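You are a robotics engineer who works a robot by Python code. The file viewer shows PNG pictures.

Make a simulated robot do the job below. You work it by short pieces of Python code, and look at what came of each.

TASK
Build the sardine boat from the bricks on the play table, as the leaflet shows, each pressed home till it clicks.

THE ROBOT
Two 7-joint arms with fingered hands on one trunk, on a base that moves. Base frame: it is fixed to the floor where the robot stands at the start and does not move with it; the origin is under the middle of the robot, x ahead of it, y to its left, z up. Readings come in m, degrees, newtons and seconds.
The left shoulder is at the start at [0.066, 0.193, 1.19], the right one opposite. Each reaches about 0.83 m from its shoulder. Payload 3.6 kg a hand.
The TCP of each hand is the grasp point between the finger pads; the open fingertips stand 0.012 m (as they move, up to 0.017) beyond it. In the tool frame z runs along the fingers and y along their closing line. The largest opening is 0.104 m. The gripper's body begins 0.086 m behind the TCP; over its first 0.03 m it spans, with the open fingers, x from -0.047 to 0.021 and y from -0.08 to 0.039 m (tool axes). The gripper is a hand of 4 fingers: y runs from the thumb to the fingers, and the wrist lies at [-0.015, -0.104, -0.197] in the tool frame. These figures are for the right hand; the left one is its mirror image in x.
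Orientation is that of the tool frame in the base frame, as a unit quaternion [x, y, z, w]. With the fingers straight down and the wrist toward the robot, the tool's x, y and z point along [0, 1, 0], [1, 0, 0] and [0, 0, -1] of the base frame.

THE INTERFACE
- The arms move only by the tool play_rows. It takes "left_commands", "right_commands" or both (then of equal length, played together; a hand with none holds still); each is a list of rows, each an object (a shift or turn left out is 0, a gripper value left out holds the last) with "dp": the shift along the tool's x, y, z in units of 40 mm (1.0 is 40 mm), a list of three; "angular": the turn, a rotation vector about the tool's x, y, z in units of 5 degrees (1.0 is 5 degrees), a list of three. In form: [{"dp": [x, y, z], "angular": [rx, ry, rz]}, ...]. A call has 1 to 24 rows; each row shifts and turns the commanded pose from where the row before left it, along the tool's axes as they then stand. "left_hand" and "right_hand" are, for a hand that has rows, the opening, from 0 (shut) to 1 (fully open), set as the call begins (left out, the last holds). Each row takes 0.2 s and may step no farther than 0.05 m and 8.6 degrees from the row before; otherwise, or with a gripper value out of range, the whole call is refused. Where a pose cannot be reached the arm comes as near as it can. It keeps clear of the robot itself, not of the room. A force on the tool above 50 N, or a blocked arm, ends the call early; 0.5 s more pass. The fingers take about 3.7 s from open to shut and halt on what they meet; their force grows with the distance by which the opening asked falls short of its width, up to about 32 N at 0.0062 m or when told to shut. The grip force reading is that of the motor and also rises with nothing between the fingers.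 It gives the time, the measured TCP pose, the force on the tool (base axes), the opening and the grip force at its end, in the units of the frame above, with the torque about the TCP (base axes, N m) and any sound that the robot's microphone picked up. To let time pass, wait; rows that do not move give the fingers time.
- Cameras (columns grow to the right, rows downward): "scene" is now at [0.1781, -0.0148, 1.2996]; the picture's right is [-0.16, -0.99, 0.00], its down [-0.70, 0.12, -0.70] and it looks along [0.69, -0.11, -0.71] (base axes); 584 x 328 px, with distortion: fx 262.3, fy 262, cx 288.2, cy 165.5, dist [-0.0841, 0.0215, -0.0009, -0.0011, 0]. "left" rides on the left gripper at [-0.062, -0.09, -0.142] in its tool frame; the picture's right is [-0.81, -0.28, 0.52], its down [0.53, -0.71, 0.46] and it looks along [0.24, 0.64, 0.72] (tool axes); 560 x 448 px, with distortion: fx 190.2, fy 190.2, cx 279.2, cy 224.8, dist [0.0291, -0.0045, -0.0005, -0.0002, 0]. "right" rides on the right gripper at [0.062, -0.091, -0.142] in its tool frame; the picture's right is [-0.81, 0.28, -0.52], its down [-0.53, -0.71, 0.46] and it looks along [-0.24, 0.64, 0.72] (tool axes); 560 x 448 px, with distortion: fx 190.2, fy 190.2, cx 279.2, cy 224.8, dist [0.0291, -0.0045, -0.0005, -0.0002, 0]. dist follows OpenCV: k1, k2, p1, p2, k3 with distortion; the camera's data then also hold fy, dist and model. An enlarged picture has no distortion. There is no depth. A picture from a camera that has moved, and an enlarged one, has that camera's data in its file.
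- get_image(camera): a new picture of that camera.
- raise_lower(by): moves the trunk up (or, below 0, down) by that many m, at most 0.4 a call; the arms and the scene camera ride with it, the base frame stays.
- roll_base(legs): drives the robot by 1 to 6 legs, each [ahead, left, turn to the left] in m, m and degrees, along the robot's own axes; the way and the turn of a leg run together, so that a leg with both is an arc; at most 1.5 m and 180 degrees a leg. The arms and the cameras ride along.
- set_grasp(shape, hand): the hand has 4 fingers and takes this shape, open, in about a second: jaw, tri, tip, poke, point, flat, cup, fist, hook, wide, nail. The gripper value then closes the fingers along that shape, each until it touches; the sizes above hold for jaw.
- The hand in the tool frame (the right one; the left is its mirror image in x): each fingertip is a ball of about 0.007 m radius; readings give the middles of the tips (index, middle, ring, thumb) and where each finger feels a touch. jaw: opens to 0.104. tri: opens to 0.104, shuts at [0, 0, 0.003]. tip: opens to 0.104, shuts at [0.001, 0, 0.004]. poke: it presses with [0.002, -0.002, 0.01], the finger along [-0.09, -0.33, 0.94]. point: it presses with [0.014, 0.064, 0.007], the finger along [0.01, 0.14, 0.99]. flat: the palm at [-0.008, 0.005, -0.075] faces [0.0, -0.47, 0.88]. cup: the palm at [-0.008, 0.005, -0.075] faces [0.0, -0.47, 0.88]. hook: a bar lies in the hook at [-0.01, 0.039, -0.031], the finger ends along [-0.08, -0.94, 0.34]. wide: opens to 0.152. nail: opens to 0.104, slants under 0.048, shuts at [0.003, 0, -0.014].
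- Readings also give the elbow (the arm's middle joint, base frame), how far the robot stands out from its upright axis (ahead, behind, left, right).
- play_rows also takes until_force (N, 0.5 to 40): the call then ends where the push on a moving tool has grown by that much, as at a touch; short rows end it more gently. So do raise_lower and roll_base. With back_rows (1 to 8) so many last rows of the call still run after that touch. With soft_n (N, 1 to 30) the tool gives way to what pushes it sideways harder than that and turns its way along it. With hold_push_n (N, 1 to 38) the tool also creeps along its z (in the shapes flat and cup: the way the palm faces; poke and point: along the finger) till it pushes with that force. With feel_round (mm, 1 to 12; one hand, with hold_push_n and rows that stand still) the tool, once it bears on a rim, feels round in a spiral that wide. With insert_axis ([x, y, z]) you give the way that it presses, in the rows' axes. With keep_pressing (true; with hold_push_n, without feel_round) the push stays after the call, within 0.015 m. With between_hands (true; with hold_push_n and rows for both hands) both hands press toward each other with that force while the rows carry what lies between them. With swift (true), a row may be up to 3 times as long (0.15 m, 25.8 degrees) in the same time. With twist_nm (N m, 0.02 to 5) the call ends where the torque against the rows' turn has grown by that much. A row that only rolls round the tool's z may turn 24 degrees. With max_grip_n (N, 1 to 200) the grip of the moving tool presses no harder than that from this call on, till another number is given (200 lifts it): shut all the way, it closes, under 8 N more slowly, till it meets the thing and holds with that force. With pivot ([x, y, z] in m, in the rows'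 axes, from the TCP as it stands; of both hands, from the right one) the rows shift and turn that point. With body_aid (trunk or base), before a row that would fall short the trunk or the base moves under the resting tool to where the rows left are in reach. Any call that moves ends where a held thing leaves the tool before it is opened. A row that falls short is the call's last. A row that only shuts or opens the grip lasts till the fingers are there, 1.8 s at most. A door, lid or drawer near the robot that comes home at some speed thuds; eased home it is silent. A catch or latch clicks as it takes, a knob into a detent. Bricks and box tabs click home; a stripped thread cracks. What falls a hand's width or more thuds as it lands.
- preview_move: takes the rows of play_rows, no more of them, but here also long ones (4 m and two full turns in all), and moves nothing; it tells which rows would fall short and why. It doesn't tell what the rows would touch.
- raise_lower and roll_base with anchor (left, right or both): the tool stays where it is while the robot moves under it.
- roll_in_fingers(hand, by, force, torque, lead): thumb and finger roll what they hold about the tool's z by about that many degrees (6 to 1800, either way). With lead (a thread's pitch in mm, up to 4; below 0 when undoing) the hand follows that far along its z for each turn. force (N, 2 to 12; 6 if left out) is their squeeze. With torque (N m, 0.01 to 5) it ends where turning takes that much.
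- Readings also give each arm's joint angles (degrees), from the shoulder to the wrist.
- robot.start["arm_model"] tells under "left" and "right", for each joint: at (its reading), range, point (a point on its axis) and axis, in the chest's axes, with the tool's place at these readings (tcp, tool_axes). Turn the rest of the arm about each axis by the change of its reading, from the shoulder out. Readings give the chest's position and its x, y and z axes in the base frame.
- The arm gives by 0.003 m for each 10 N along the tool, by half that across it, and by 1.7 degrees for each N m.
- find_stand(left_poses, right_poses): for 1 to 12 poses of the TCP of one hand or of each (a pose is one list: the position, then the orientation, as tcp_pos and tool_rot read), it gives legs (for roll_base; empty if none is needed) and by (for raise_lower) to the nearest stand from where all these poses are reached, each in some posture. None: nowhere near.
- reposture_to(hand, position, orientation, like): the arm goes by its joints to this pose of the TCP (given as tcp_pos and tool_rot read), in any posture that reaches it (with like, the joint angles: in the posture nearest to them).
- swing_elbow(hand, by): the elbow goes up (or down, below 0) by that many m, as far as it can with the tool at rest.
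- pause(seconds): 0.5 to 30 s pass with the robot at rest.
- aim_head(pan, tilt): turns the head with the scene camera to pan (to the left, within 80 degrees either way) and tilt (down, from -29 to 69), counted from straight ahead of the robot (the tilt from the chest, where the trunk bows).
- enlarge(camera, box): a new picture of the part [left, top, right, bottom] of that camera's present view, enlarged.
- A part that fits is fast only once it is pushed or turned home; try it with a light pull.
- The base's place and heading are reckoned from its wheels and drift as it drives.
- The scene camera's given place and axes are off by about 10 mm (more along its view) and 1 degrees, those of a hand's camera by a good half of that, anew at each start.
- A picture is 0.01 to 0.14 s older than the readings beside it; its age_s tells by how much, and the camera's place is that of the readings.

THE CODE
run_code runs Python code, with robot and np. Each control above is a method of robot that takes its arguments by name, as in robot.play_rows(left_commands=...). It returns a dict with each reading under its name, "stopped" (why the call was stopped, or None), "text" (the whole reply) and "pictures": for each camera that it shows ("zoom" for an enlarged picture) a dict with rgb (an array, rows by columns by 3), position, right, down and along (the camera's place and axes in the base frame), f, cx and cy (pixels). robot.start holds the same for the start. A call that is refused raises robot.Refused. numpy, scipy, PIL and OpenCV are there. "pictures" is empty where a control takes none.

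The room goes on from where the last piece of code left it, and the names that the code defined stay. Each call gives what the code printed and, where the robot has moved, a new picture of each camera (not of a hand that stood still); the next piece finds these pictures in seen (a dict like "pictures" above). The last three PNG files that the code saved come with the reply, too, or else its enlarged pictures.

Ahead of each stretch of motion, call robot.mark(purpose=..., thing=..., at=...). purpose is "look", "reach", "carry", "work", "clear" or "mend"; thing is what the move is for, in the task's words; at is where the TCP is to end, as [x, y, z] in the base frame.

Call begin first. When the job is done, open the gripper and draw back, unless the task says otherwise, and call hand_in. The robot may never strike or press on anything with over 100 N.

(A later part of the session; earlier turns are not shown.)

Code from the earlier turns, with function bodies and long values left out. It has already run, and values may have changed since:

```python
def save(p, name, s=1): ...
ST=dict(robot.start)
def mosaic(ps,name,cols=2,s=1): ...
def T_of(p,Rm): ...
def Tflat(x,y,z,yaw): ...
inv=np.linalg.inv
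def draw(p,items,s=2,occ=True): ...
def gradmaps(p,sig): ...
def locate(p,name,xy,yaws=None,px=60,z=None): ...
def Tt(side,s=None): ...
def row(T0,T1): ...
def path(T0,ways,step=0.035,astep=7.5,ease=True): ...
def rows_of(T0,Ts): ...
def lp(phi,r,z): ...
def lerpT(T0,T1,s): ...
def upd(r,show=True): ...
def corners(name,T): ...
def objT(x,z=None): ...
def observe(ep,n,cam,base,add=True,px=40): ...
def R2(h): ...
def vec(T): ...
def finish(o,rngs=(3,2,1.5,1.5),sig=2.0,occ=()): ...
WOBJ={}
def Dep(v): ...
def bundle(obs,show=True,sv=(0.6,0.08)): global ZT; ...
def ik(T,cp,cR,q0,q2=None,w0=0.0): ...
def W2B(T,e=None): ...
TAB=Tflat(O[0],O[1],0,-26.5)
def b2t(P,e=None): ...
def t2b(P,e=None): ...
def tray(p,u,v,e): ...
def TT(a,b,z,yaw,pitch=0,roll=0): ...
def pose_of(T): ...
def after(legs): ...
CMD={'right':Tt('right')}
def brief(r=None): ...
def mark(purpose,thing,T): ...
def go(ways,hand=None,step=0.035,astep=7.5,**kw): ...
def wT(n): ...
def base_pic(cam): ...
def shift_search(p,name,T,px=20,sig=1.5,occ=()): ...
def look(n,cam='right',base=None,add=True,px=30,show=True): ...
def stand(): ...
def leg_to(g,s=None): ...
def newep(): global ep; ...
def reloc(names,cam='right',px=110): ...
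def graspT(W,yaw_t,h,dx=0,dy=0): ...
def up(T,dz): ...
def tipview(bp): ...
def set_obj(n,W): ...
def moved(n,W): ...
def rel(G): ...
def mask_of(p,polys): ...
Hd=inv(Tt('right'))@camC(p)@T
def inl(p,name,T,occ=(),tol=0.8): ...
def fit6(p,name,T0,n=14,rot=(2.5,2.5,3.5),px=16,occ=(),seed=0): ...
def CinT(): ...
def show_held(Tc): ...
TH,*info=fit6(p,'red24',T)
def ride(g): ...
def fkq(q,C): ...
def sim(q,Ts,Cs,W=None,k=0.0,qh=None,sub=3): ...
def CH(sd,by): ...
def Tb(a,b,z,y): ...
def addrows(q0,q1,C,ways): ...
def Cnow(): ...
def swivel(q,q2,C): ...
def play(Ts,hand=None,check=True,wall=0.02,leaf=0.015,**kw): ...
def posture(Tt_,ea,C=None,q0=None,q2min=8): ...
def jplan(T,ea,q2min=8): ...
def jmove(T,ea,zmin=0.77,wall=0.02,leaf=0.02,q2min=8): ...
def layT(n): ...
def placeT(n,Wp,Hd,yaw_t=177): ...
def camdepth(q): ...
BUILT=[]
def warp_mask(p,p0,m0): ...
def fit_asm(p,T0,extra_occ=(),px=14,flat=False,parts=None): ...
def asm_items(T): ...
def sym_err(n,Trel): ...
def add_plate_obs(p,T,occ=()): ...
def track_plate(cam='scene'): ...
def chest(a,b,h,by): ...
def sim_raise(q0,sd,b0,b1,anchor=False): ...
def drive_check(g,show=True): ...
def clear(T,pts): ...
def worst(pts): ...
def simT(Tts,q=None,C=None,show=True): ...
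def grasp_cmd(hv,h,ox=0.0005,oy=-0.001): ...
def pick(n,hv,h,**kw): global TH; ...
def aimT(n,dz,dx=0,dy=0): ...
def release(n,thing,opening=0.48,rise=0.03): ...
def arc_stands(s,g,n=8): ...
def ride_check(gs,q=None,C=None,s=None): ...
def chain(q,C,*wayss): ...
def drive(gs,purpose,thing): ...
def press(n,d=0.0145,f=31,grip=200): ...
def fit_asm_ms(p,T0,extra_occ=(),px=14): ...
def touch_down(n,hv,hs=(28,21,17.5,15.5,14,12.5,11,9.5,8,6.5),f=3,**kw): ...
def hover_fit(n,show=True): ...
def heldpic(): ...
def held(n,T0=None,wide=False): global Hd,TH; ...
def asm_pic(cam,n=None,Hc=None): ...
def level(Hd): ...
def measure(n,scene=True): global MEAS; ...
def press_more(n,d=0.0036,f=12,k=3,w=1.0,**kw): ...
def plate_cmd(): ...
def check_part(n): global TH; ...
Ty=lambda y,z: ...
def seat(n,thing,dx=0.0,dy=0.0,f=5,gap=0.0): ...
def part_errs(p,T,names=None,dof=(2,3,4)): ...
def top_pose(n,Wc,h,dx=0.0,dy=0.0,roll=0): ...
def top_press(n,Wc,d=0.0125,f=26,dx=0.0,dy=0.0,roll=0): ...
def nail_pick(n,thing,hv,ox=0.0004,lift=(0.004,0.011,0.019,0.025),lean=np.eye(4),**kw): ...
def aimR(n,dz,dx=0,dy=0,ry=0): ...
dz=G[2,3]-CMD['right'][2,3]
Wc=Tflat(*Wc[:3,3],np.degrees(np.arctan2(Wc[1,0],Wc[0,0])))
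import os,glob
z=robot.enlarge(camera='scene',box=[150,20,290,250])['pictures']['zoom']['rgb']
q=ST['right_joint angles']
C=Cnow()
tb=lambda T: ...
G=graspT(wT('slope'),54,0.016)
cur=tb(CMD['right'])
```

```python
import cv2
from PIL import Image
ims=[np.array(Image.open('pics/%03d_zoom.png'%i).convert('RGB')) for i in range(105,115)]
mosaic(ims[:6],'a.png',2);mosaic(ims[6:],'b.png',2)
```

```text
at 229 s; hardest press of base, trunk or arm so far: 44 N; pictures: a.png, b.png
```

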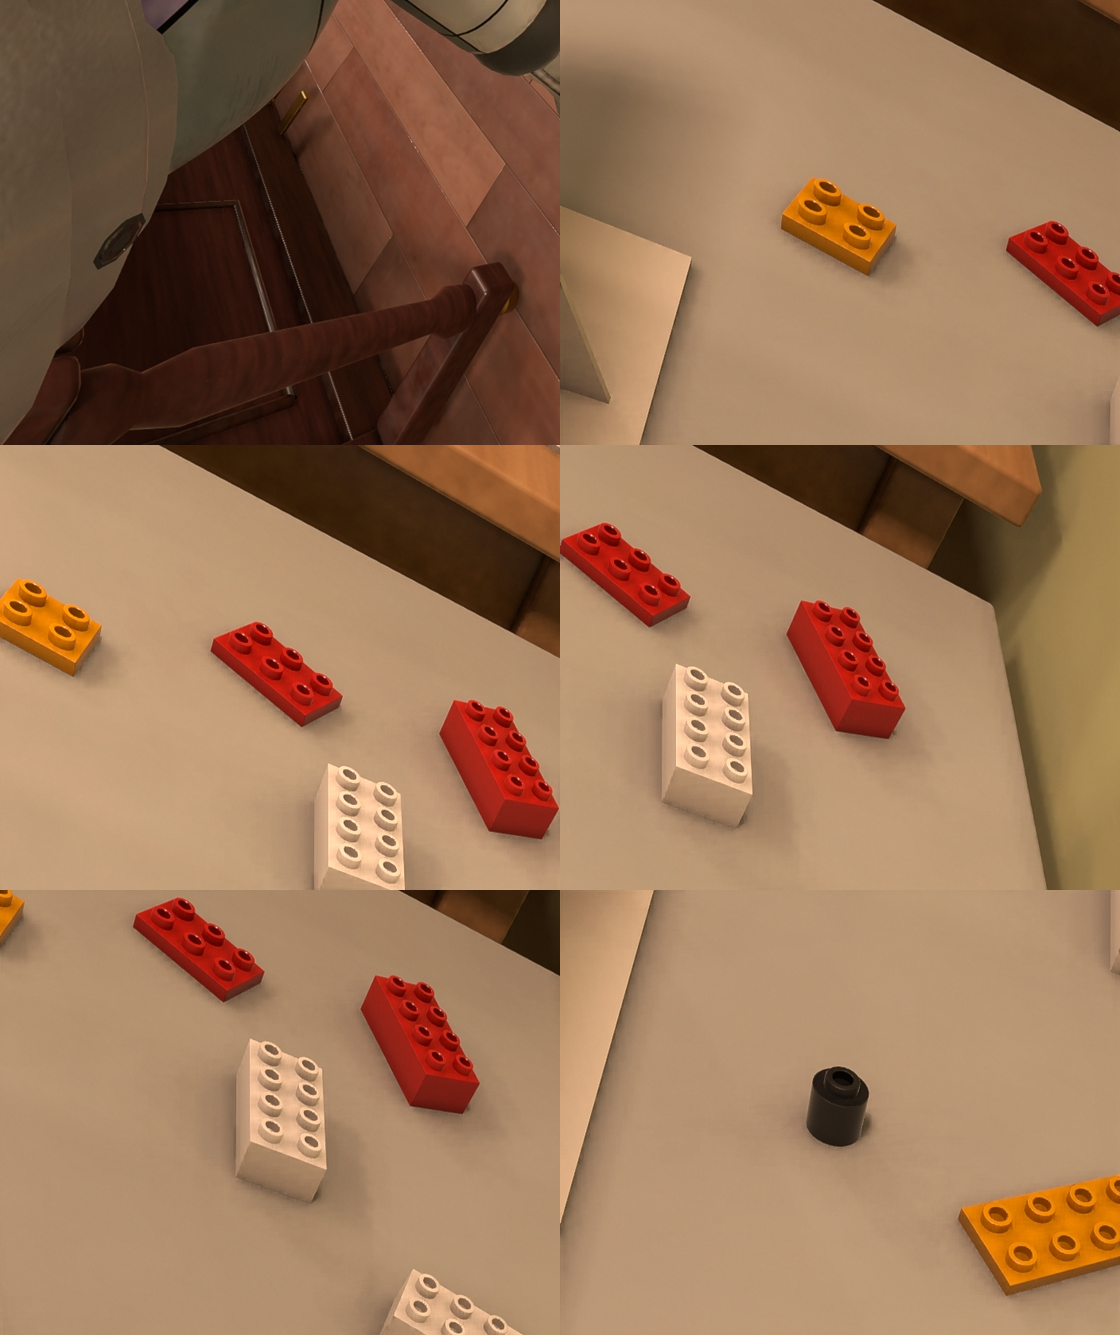

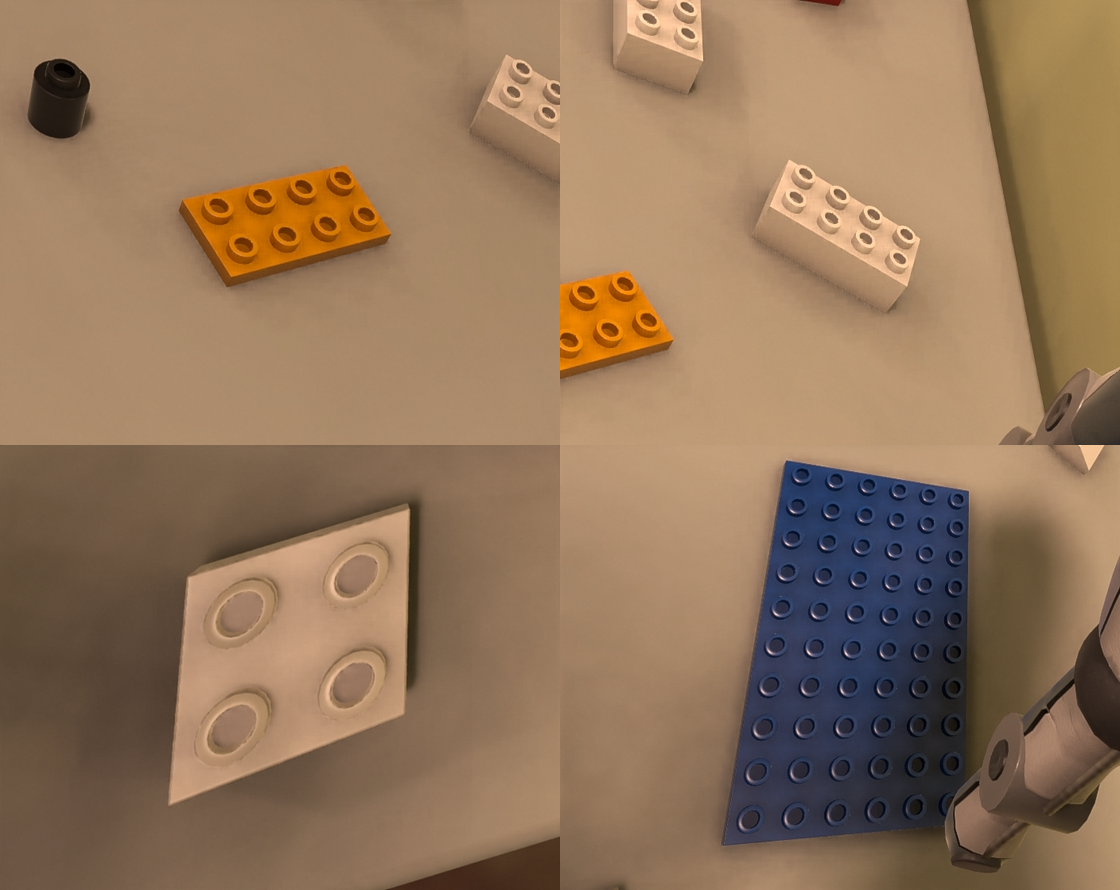

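```python
ims=[np.array(Image.open('pics/%03d_zoom.png'%i).convert('RGB')) for i in range(2,14)]
mosaic(ims[:7],'a.png',2);mosaic(ims[7:],'b.png',2)
```

```text
at 229 s; hardest press of base, trunk or arm so far: 44 N; pictures: a.png, b.png
```

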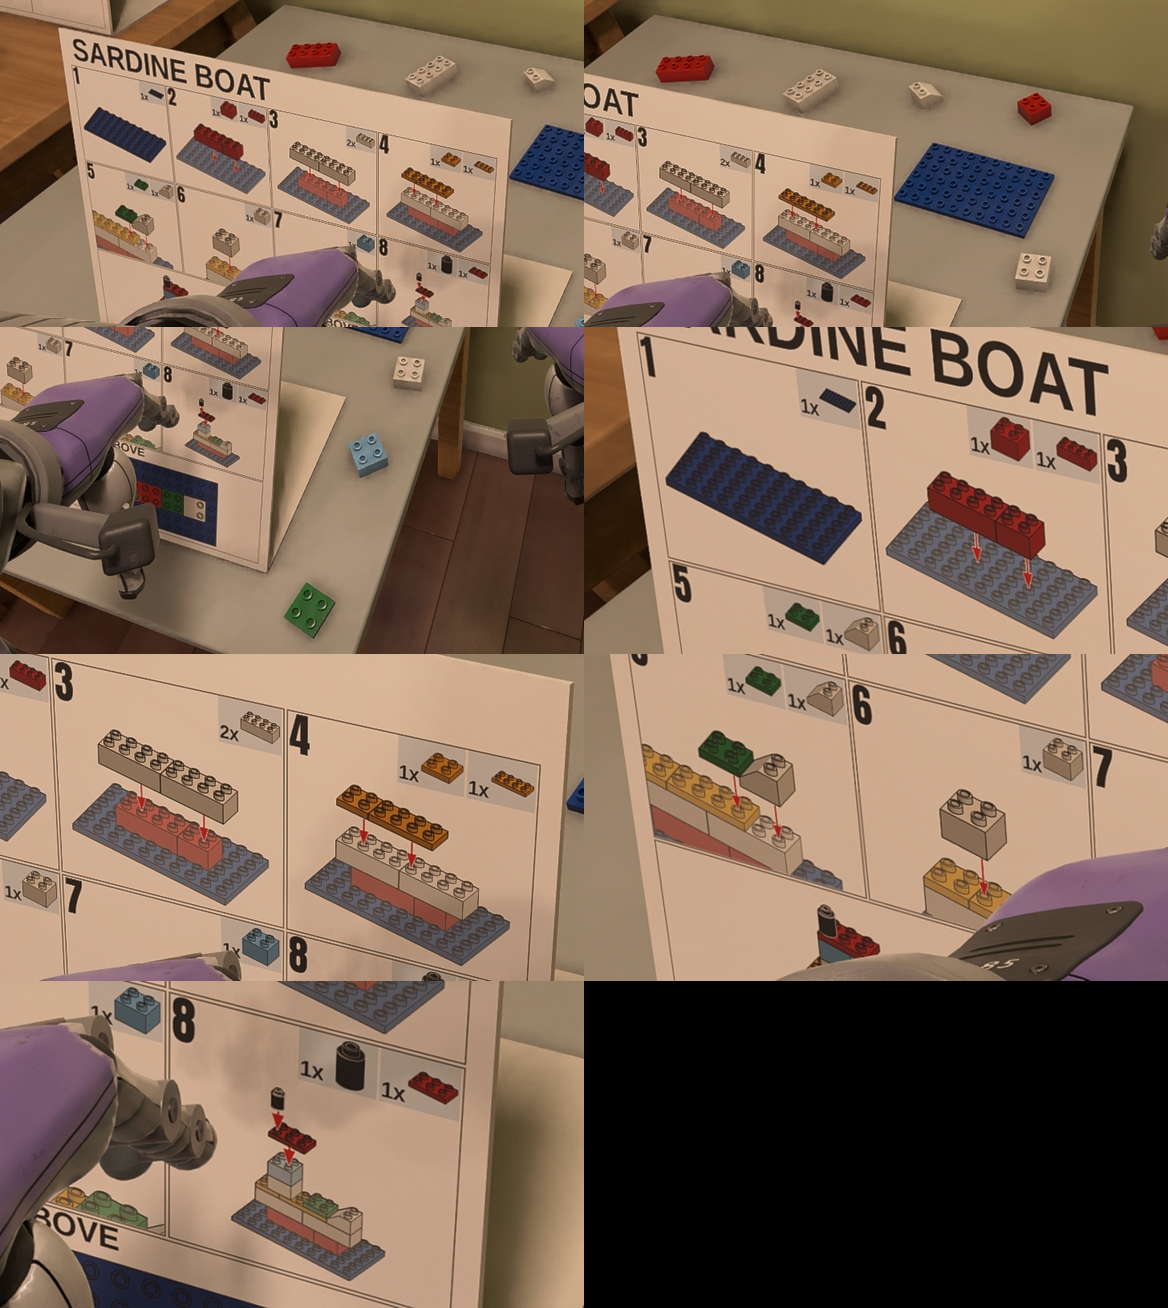

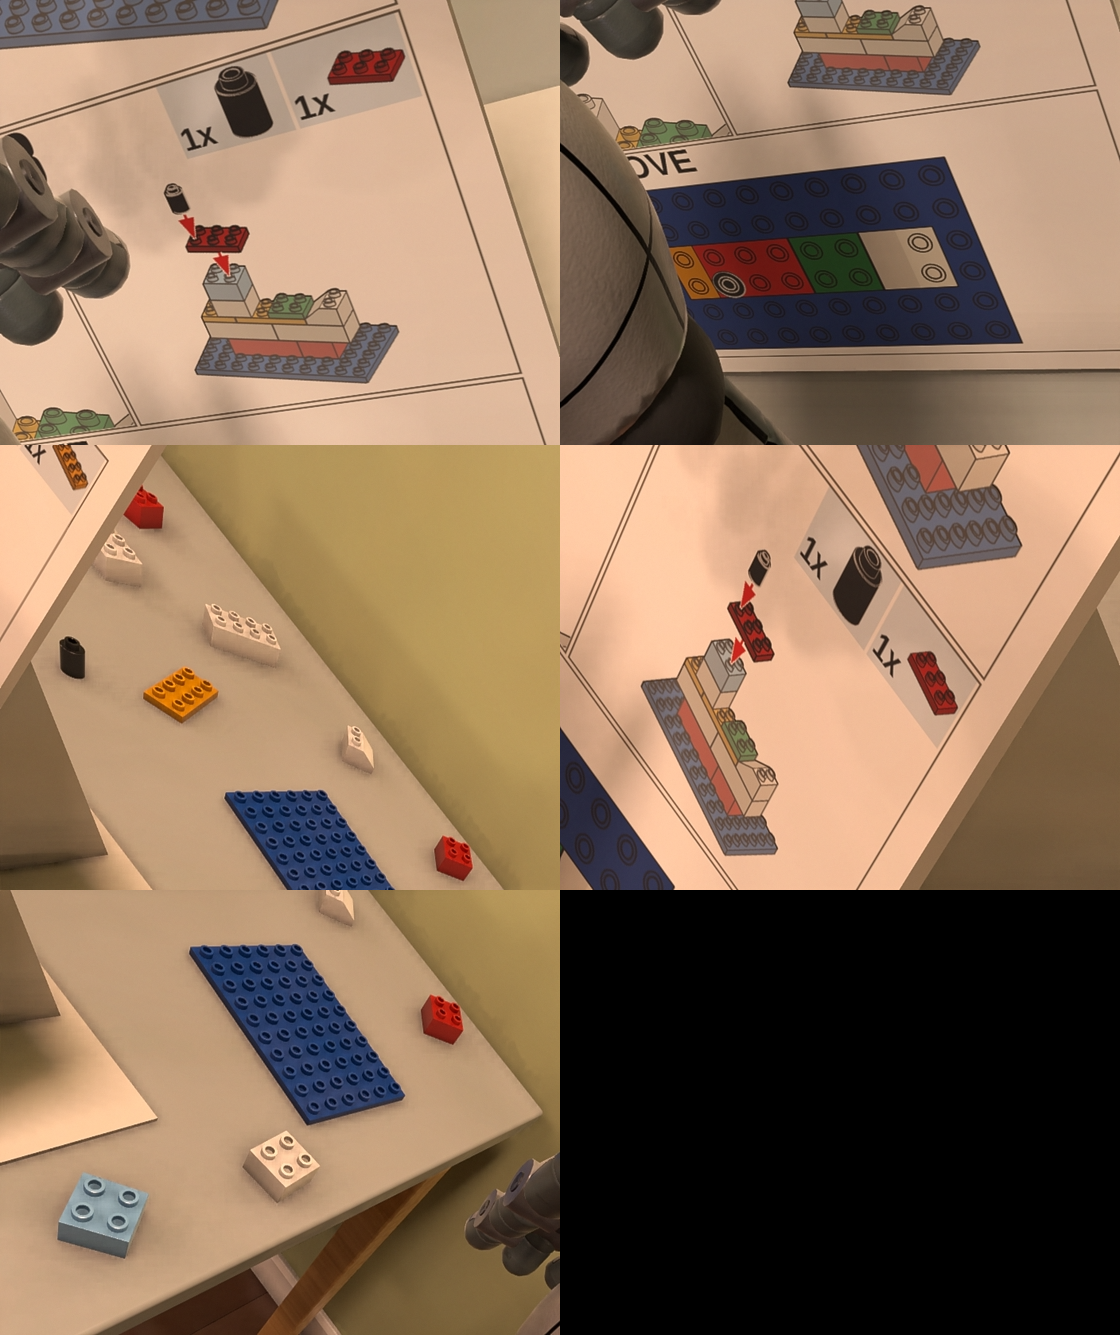

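```python
track_plate()
print(part_errs.__doc__)
o=look('slope','scene',base_pic('scene'),add=False) if False else None
G=graspT(wT('slope'),54,0.016)
mark('clear','green 2x2 plate',up(CMD['right'],0.028))
r=play([up(CMD['right'],0.006),up(CMD['right'],0.014),up(CMD['right'],0.028)],check=False)
assert 'pop' not in r['text']
mark('reach','white slope brick',G)
r=go([TT(0.445,0.19,0.795,135)],hand=0.45)
r=upd(robot.set_grasp(shape='tri',hand='right'),False);brief(r)
r=go([TT(0.49,0.235,0.78,92),up(G,0.028)],hand=0.47,wall=0.015)
hv=hover_fit('slope')
```

```text
plate scene e 0.25 1923 d [ 0.86 -0.35  0.96  0.02 -0.08  0.09]
None
t 230.3 tcp_t [0.3993 0.1247 0.7898] yaw_t -178.8 elbow_t [ 0.475 -0.146  1.009] q [26.3, 54.9, 3.8, 82.1, 91.8, -90.4, -93.2]
  F [1.1, -0.6, 0.2] M [-0.03, 0.01, 0.0] open 0.0002 grip 3.7 tips [[0.0055, 0.0046, -0.0145], [-0.008, -0.0026, -0.0583], [-0.0246, -0.0063, -0.0655], [0.0017, -0.0073, -0.0162]]
  > hardest press of base, trunk or arm so far: 44 N
  > stops so far: 2
  sim: wall 0.036 bulb (worst 0.009) leaf 0.135 knuck table 0.196 err 0.000 elbow [ 0.467 -0.156  1.002] q [ 23.  52.  13.  81.  82. -70. -58.] min q2,q4,q6 [ 52.  80. -89.]
t 232.3 tcp_t [0.4443 0.1894 0.7951] yaw_t 134.6 elbow_t [ 0.467 -0.158  1.001] q [23.3, 52.1, 13.0, 81.3, 82.0, -70.1, -57.6]
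  F [0.2, 0.2, 0.3] M [-0.01, -0.02, -0.05] open 0.0476 grip 0.1 tips [[0.0011, 0.031, -0.0137], [-0.0084, -0.0049, -0.0472], [-0.0243, -0.0074, -0.0548], [0.0012, -0.0323, -0.0141]]
  > hardest press of base, trunk or arm so far: 44 N
  > stops so far: 2
t 233.2 tcp_t [0.4444 0.1893 0.7952] yaw_t 134.8 elbow_t [ 0.467 -0.157  1.003] q [23.2, 52.1, 13.0, 81.4, 82.0, -70.1, -57.7]
  F [-0.9, -0.6, -0.3] M [0.02, 0.0, 0.0] open 0.0966 grip 0.0 tips [[0.0075, 0.0578, 0.0028], [-0.0091, 0.0549, 0.0048], [-0.0243, -0.0074, -0.0548], [0.0009, -0.0581, 0.0022]]
  > hardest press of base, trunk or arm so far: 44 N
  > stops so far: 2
  sim: wall 0.033 knuck (worst 0.009) leaf 0.176 bulb table 0.149 err 0.000 elbow [ 0.406 -0.112  0.955] q [ 36.  38.  13.  76.  17. -62.  27.] min q2,q4,q6 [ 38.  76. -68.]
t 236.3 tcp_t [0.5299 0.2593 0.7631] yaw_t 53.8 elbow_t [ 0.407 -0.115  0.955] q [35.5, 37.8, 12.9, 76.6, 17.4, -62.0, 28.2]
  F [0.0, -0.8, -1.3] M [-0.02, -0.01, 0.0] open 0.0491 grip 0.0 tips [[0.0088, 0.0303, 0.0041], [-0.0085, 0.0309, 0.0035], [-0.0243, -0.0074, -0.0548], [-0.0004, -0.0327, 0.003]]
  > hardest press of base, trunk or arm so far: 44 N
  > stops so far: 2
slope d [-0.01  0.82  0.33] dyaw -0.09 e 0.26 176 inl 239
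held: bottom centre in tool [-0.73  0.01 44.1 ] rot [ 0.39 -0.38  0.04]
at 236 s; hardest press of base, trunk or arm so far: 44 N; pictures: scene, right, a.png
```

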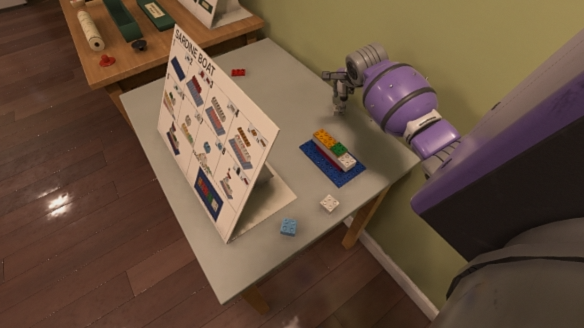

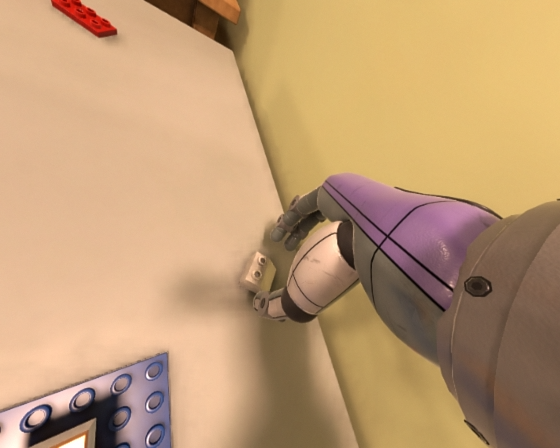

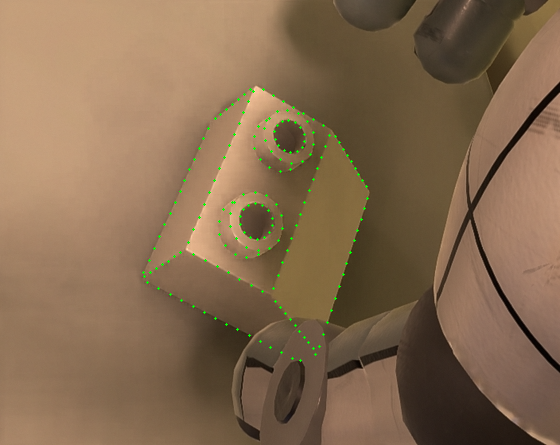

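```python
G=grasp_cmd(hv,0.0135,ox=-0.0018)
r=go([G],step=0.012,wall=0.01,hand=0.42)
r=play([G],hand=0.0,check=False,max_grip_n=10)
p=held('slope',inv(CinT())@inv(G)@hv['Wc']);save(draw(p,[('slope',TH)],1),'a.png')
```

```text
sim: wall 0.033 knuck (worst 0.041) leaf 0.177 bulb table 0.136 err 0.000 elbow [ 0.399 -0.108  0.951] q [ 37.  36.  11.  70.  16. -57.  27.] min q2,q4,q6 [ 36.  70. -61.]
t 237.6 tcp_t [0.5299 0.2626 0.7318] yaw_t 54.0 elbow_t [ 0.399 -0.11   0.952] q [36.6, 36.1, 11.5, 70.8, 16.1, -56.6, 27.6]
  F [-0.1, 0.0, 0.4] M [0.02, -0.05, 0.01] open 0.0435 grip 0.0 tips [[0.0089, 0.0279, 0.0037], [-0.0092, 0.0292, 0.0045], [-0.0243, -0.0074, -0.0548], [-0.0003, -0.0285, 0.0028]]
  > right_touch: [-, [-0.0128, 0.0279, 0.0129], -, -]
  > hardest press of base, trunk or arm so far: 44 N
  > stops so far: 2
t 239.3 tcp_t [0.5299 0.2627 0.7318] yaw_t 54.0 elbow_t [ 0.399 -0.11   0.952] q [36.6, 36.1, 11.5, 70.9, 16.1, -56.6, 27.6]
  F [0.0, 0.3, 0.2] M [0.01, 0.0, 0.0] open 0.0269 grip 10.0 tips [[0.0087, 0.02, 0.0038], [-0.0093, 0.0188, 0.0034], [-0.0249, -0.0066, -0.061], [0.0004, -0.0225, 0.0032]]
  > right_mean force: [0.06, -0.09, 0.27]
  > right_touch: [[0.0082, 0.0148, 0.0035], [-0.0087, 0.0141, 0.0038], -, [-0.0001, -0.017, 0.0033]]
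  > hardest press of base, trunk or arm so far: 44 N
  > stops so far: 2
  fit [183.81   0.26  18.  ]
held: bottom centre in tool [-2.02 -1.44 13.37] rot [ 0.52 -0.15  1.2 ]
at 239 s; hardest press of base, trunk or arm so far: 44 N; pictures: scene, right, a.png
```

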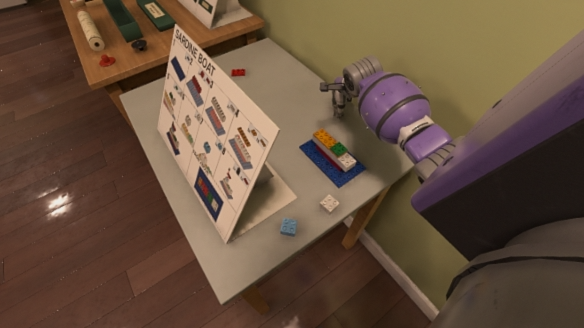

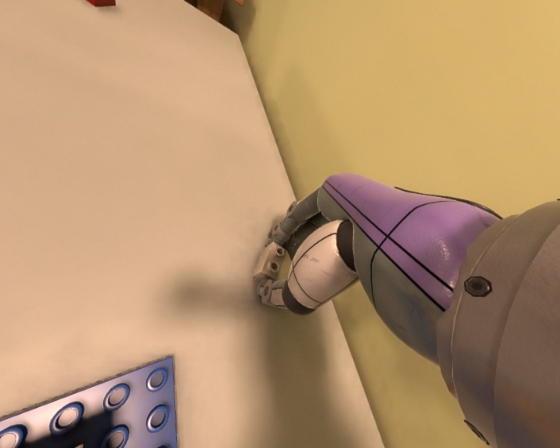

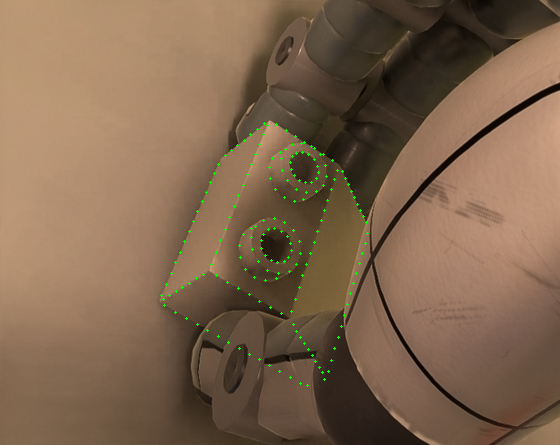

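```python
n='slope'
P=placeT(n,wT('plate'),Hd);Hv=up(P,0.011)@T_of([0.003,0,0],np.eye(3));print(tb(Hv)[:3,3])
ways=[up(CMD['right'],0.02),TT(0.485,0.225,0.785,85),TT(0.425,0.135,0.803,135),up(Hv,0.012),Hv]
chain(ST['right_joint angles'],Cnow(),[tb(w) for w in ways]);print(len(path(CMD['right'],ways)))
ways=[up(CMD['right'],0.02),TT(0.47,0.225,0.785,95),TT(0.42,0.14,0.803,150),up(Hv,0.012),Hv]
chain(ST['right_joint angles'],Cnow(),[tb(w) for w in ways]);print(len(path(CMD['right'],ways)))
for T in path(CMD['right'],ways): print(((inv(wT('plate'))@T@Hd)[:3,3]*1e3).round(0),end=' ')
```

```text
[0.4017 0.0857 0.7877]
  sim: wall 0.034 knuck (worst 0.007) leaf 0.150 knuck table 0.144 err 0.000 elbow [ 0.487 -0.18   1.027] q [ 13.  58.   9.  89.  97. -87. -95.] min q2,q4,q6 [ 37.  73. -87.]
20
  sim: wall 0.034 knuck (worst 0.008) leaf 0.150 knuck table 0.144 err 0.000 elbow [ 0.484 -0.18   1.023] q [ 14.  57.  10.  89.  96. -88. -94.] min q2,q4,q6 [ 37.  73. -88.]
20
[-118.  133.   17.] [-116.  130.   30.] [-112.  122.   37.] [-105.  109.   43.] [-97.  96.  47.] [-89.  82.  50.] [-83.  71.  53.] [-76.  62.  57.] [-67.  54.  60.] [-56.  47.  63.] [-45.  41.  66.] [-33.  35.  68.] [-20.  29.  70.] [-9. 24. 71.] [ 3. 18. 71.] [18. 12. 71.] [33.  7. 70.] [45.  2. 69.] [51.  0. 68.] [51.  0. 56.]
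at 239 s; hardest press of base, trunk or arm so far: 44 N; pictures: none, as the robot has not moved
```

```python
mark('carry','white slope brick',P)
r=go(ways);measure(n)
```

```text
sim: wall 0.034 knuck (worst 0.008) leaf 0.150 knuck table 0.144 err 0.000 elbow [ 0.484 -0.18   1.023] q [ 14.  57.  10.  89.  96. -88. -94.] min q2,q4,q6 [ 37.  73. -88.]
t 243.7 tcp_t [0.4003 0.0856 0.7873] yaw_t -177.6 elbow_t [ 0.486 -0.179  1.023] q [13.8, 57.5, 9.6, 88.8, 96.1, -87.1, -94.4]
  F [0.2, 0.0, -0.4] M [0.0, 0.02, 0.03] open 0.028 grip 10.0 tips [[0.0074, 0.0192, 0.0044], [-0.0093, 0.0188, 0.0034], [-0.0247, -0.0037, -0.0658], [0.0004, -0.0225, 0.0032]]
  > right_touch: [[0.0082, 0.014, 0.0041], [-0.0089, 0.0138, 0.0049], -, [-0.0008, -0.0161, 0.0028]]
  > hardest press of base, trunk or arm so far: 44 N
  > stops so far: 2
  fit [194.5    0.24  18.  ]
held: bottom centre in tool [-2.07 -2.15 12.5 ] rot [ 1.23 -0.32  0.68]
  plate right e 0.25 1251 d [ 1.6  -0.67 -0.64  0.02 -0.2   0.06]
HAND  err [ 2.32  0.78 11.35  0.46  0.45  0.52]
  plate scene e 0.25 1888 d [ 0.31 -0.42  0.75  0.07 -0.04  0.01]
SCENE err [ 2.38 -0.18 11.35  0.46  0.45  0.68]
BOTH  err [ 2.11  0.48 10.8   0.46  0.45  0.52]
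at 244 s; hardest press of base, trunk or arm so far: 44 N; pictures: scene, right, a.png
```

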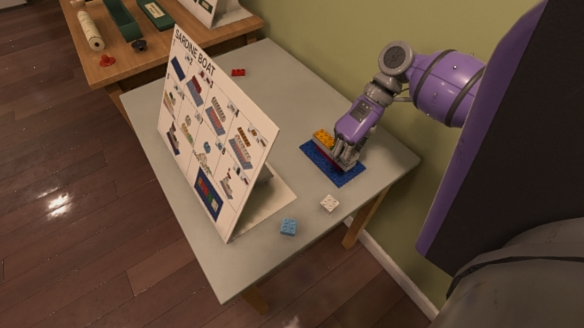

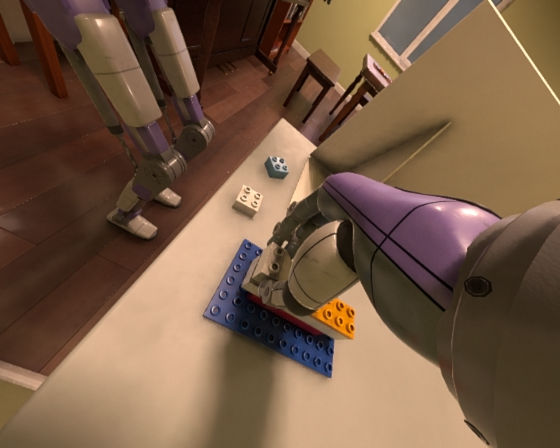

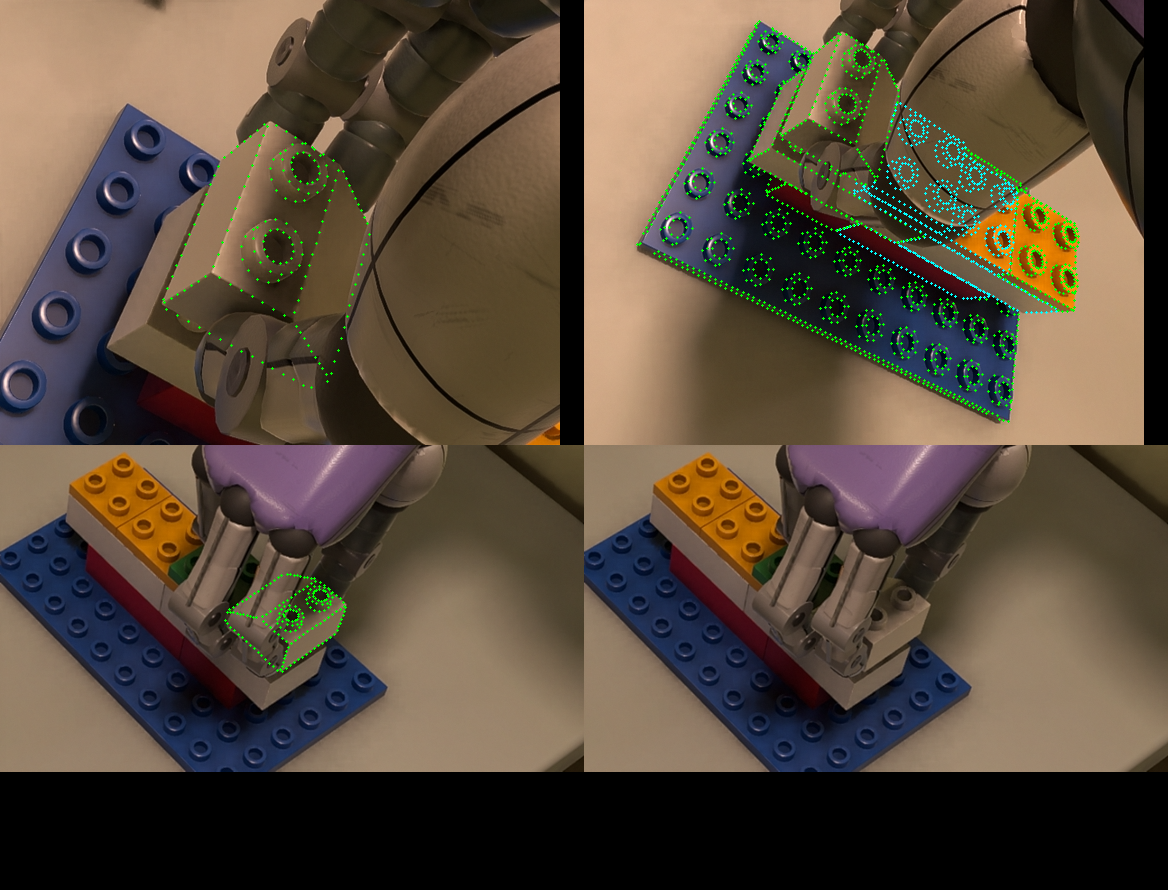

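```python
mark('work','white slope brick',aimT(n,0))
r=play([aimT(n,z*1e-3,x*1e-3,0.0001) for z,x in ((8.2,1.4),(5.7,0.7),(4.7,0.15),(3.5,0.1),(2.2,0.1),(0.8,0.1))],until_force=5,check=False);measure(n)
```

```text
t 245.2 tcp_t [0.3987 0.0892 0.7793] yaw_t -178.2 elbow_t [ 0.484 -0.176  1.021] q [15.3, 56.8, 8.0, 87.1, 95.6, -86.8, -94.8]
  F [-0.5, 0.3, 3.5] M [-0.03, -0.01, -0.03] open 0.0285 grip 9.9 tips [[0.0074, 0.0192, 0.0044], [-0.0082, 0.0189, 0.0024], [-0.0247, -0.0037, -0.0658], [0.0004, -0.0225, 0.0032]]
  > right_touch: [[0.0073, 0.0145, 0.004], [-0.0088, 0.0146, 0.0027], -, [-0.0002, -0.0172, 0.003]]
  > hardest press of base, trunk or arm so far: 44 N
  > stops so far: 2
  fit [193.58   0.27  15.  ]
held: bottom centre in tool [-2.24 -1.8  12.43] rot [ 0.98 -0.66  0.93]
  plate right e 0.25 1204 d [ 0.47 -0.96  1.25  0.07 -0.06 -0.15]
HAND  err [-0.1   0.24  3.37 -0.05  0.34 -0.11]
  plate scene e 0.25 1855 d [ 0.83 -1.03  0.81  0.07 -0.04 -0.2 ]
SCENE err [ 0.13 -0.07  3.37 -0.05  0.34  0.05]
BOTH  err [-0.09  0.15  3.19 -0.05  0.34 -0.11]
at 245 s; hardest press of base, trunk or arm so far: 44 N; pictures: scene, right, a.png
```

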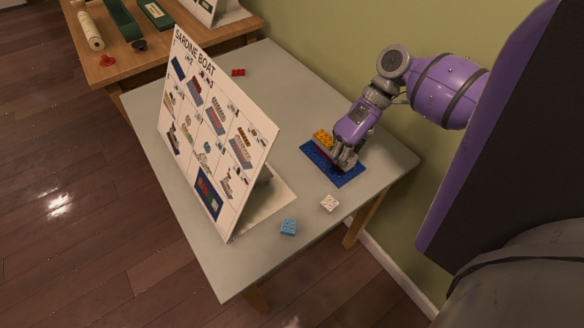

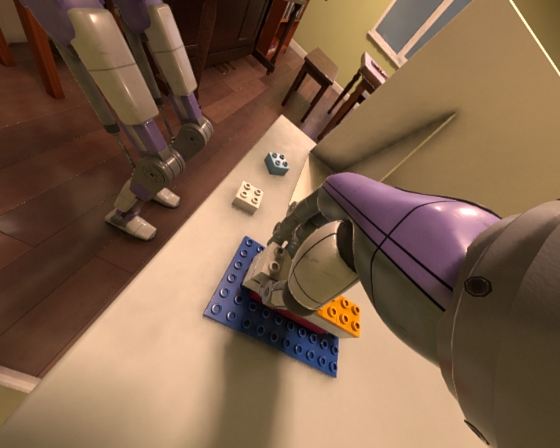

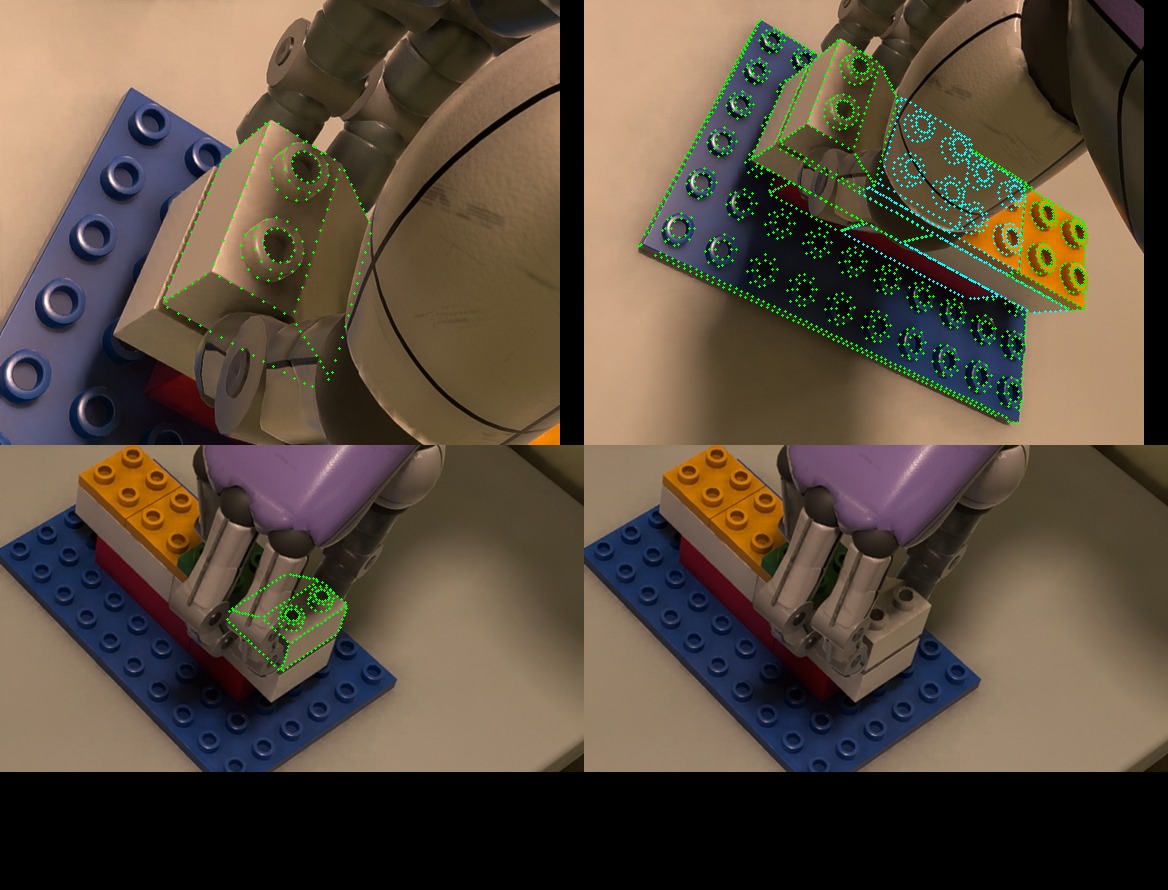

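```python
r=press(n,d=0.0115,f=27)
```

```text
t 247.2 tcp_t [0.3995 0.0876 0.776 ] yaw_t -178.0 elbow_t [ 0.482 -0.177  1.017] q [15.8, 56.4, 7.4, 86.2, 95.2, -86.7, -95.7]
  F [0.2, -5.1, 21.2] M [-0.05, -0.04, 0.08] open 0.0235 grip 32.4 tips [[0.0074, 0.0194, 0.0025], [-0.0107, 0.0192, 0.0029], [-0.0247, -0.0037, -0.0658], [-0.0005, -0.0209, 0.0014]]
  > right_touch: [[0.0071, 0.0161, 0.0028], [-0.0097, 0.0152, 0.0029], -, [-0.0006, -0.0175, 0.002]]
  > heard: click
  > hardest press of base, trunk or arm so far: 44 N
  > stops so far: 2
  fit [186.75   0.27  18.  ]
held: bottom centre in tool [-2.17 -2.15 10.56] rot [ 1.43 -0.06  1.83]
  plate right e 0.25 1187 d [ 1.79 -0.31  0.16  0.07 -0.05 -0.22]
HAND  err [ 0.31  0.99  0.98  0.53 -0.14 -0.75]
  plate scene e 0.25 1888 d [ 0.61 -0.89  0.81  0.08 -0.01 -0.24]
SCENE err [ 0.42 -0.53  0.98  0.53 -0.14 -0.58]
BOTH  err [-0.01  0.5   0.1   0.53 -0.14 -0.75]
at 247 s; hardest press of base, trunk or arm so far: 44 N; pictures: scene, right, a.png
```

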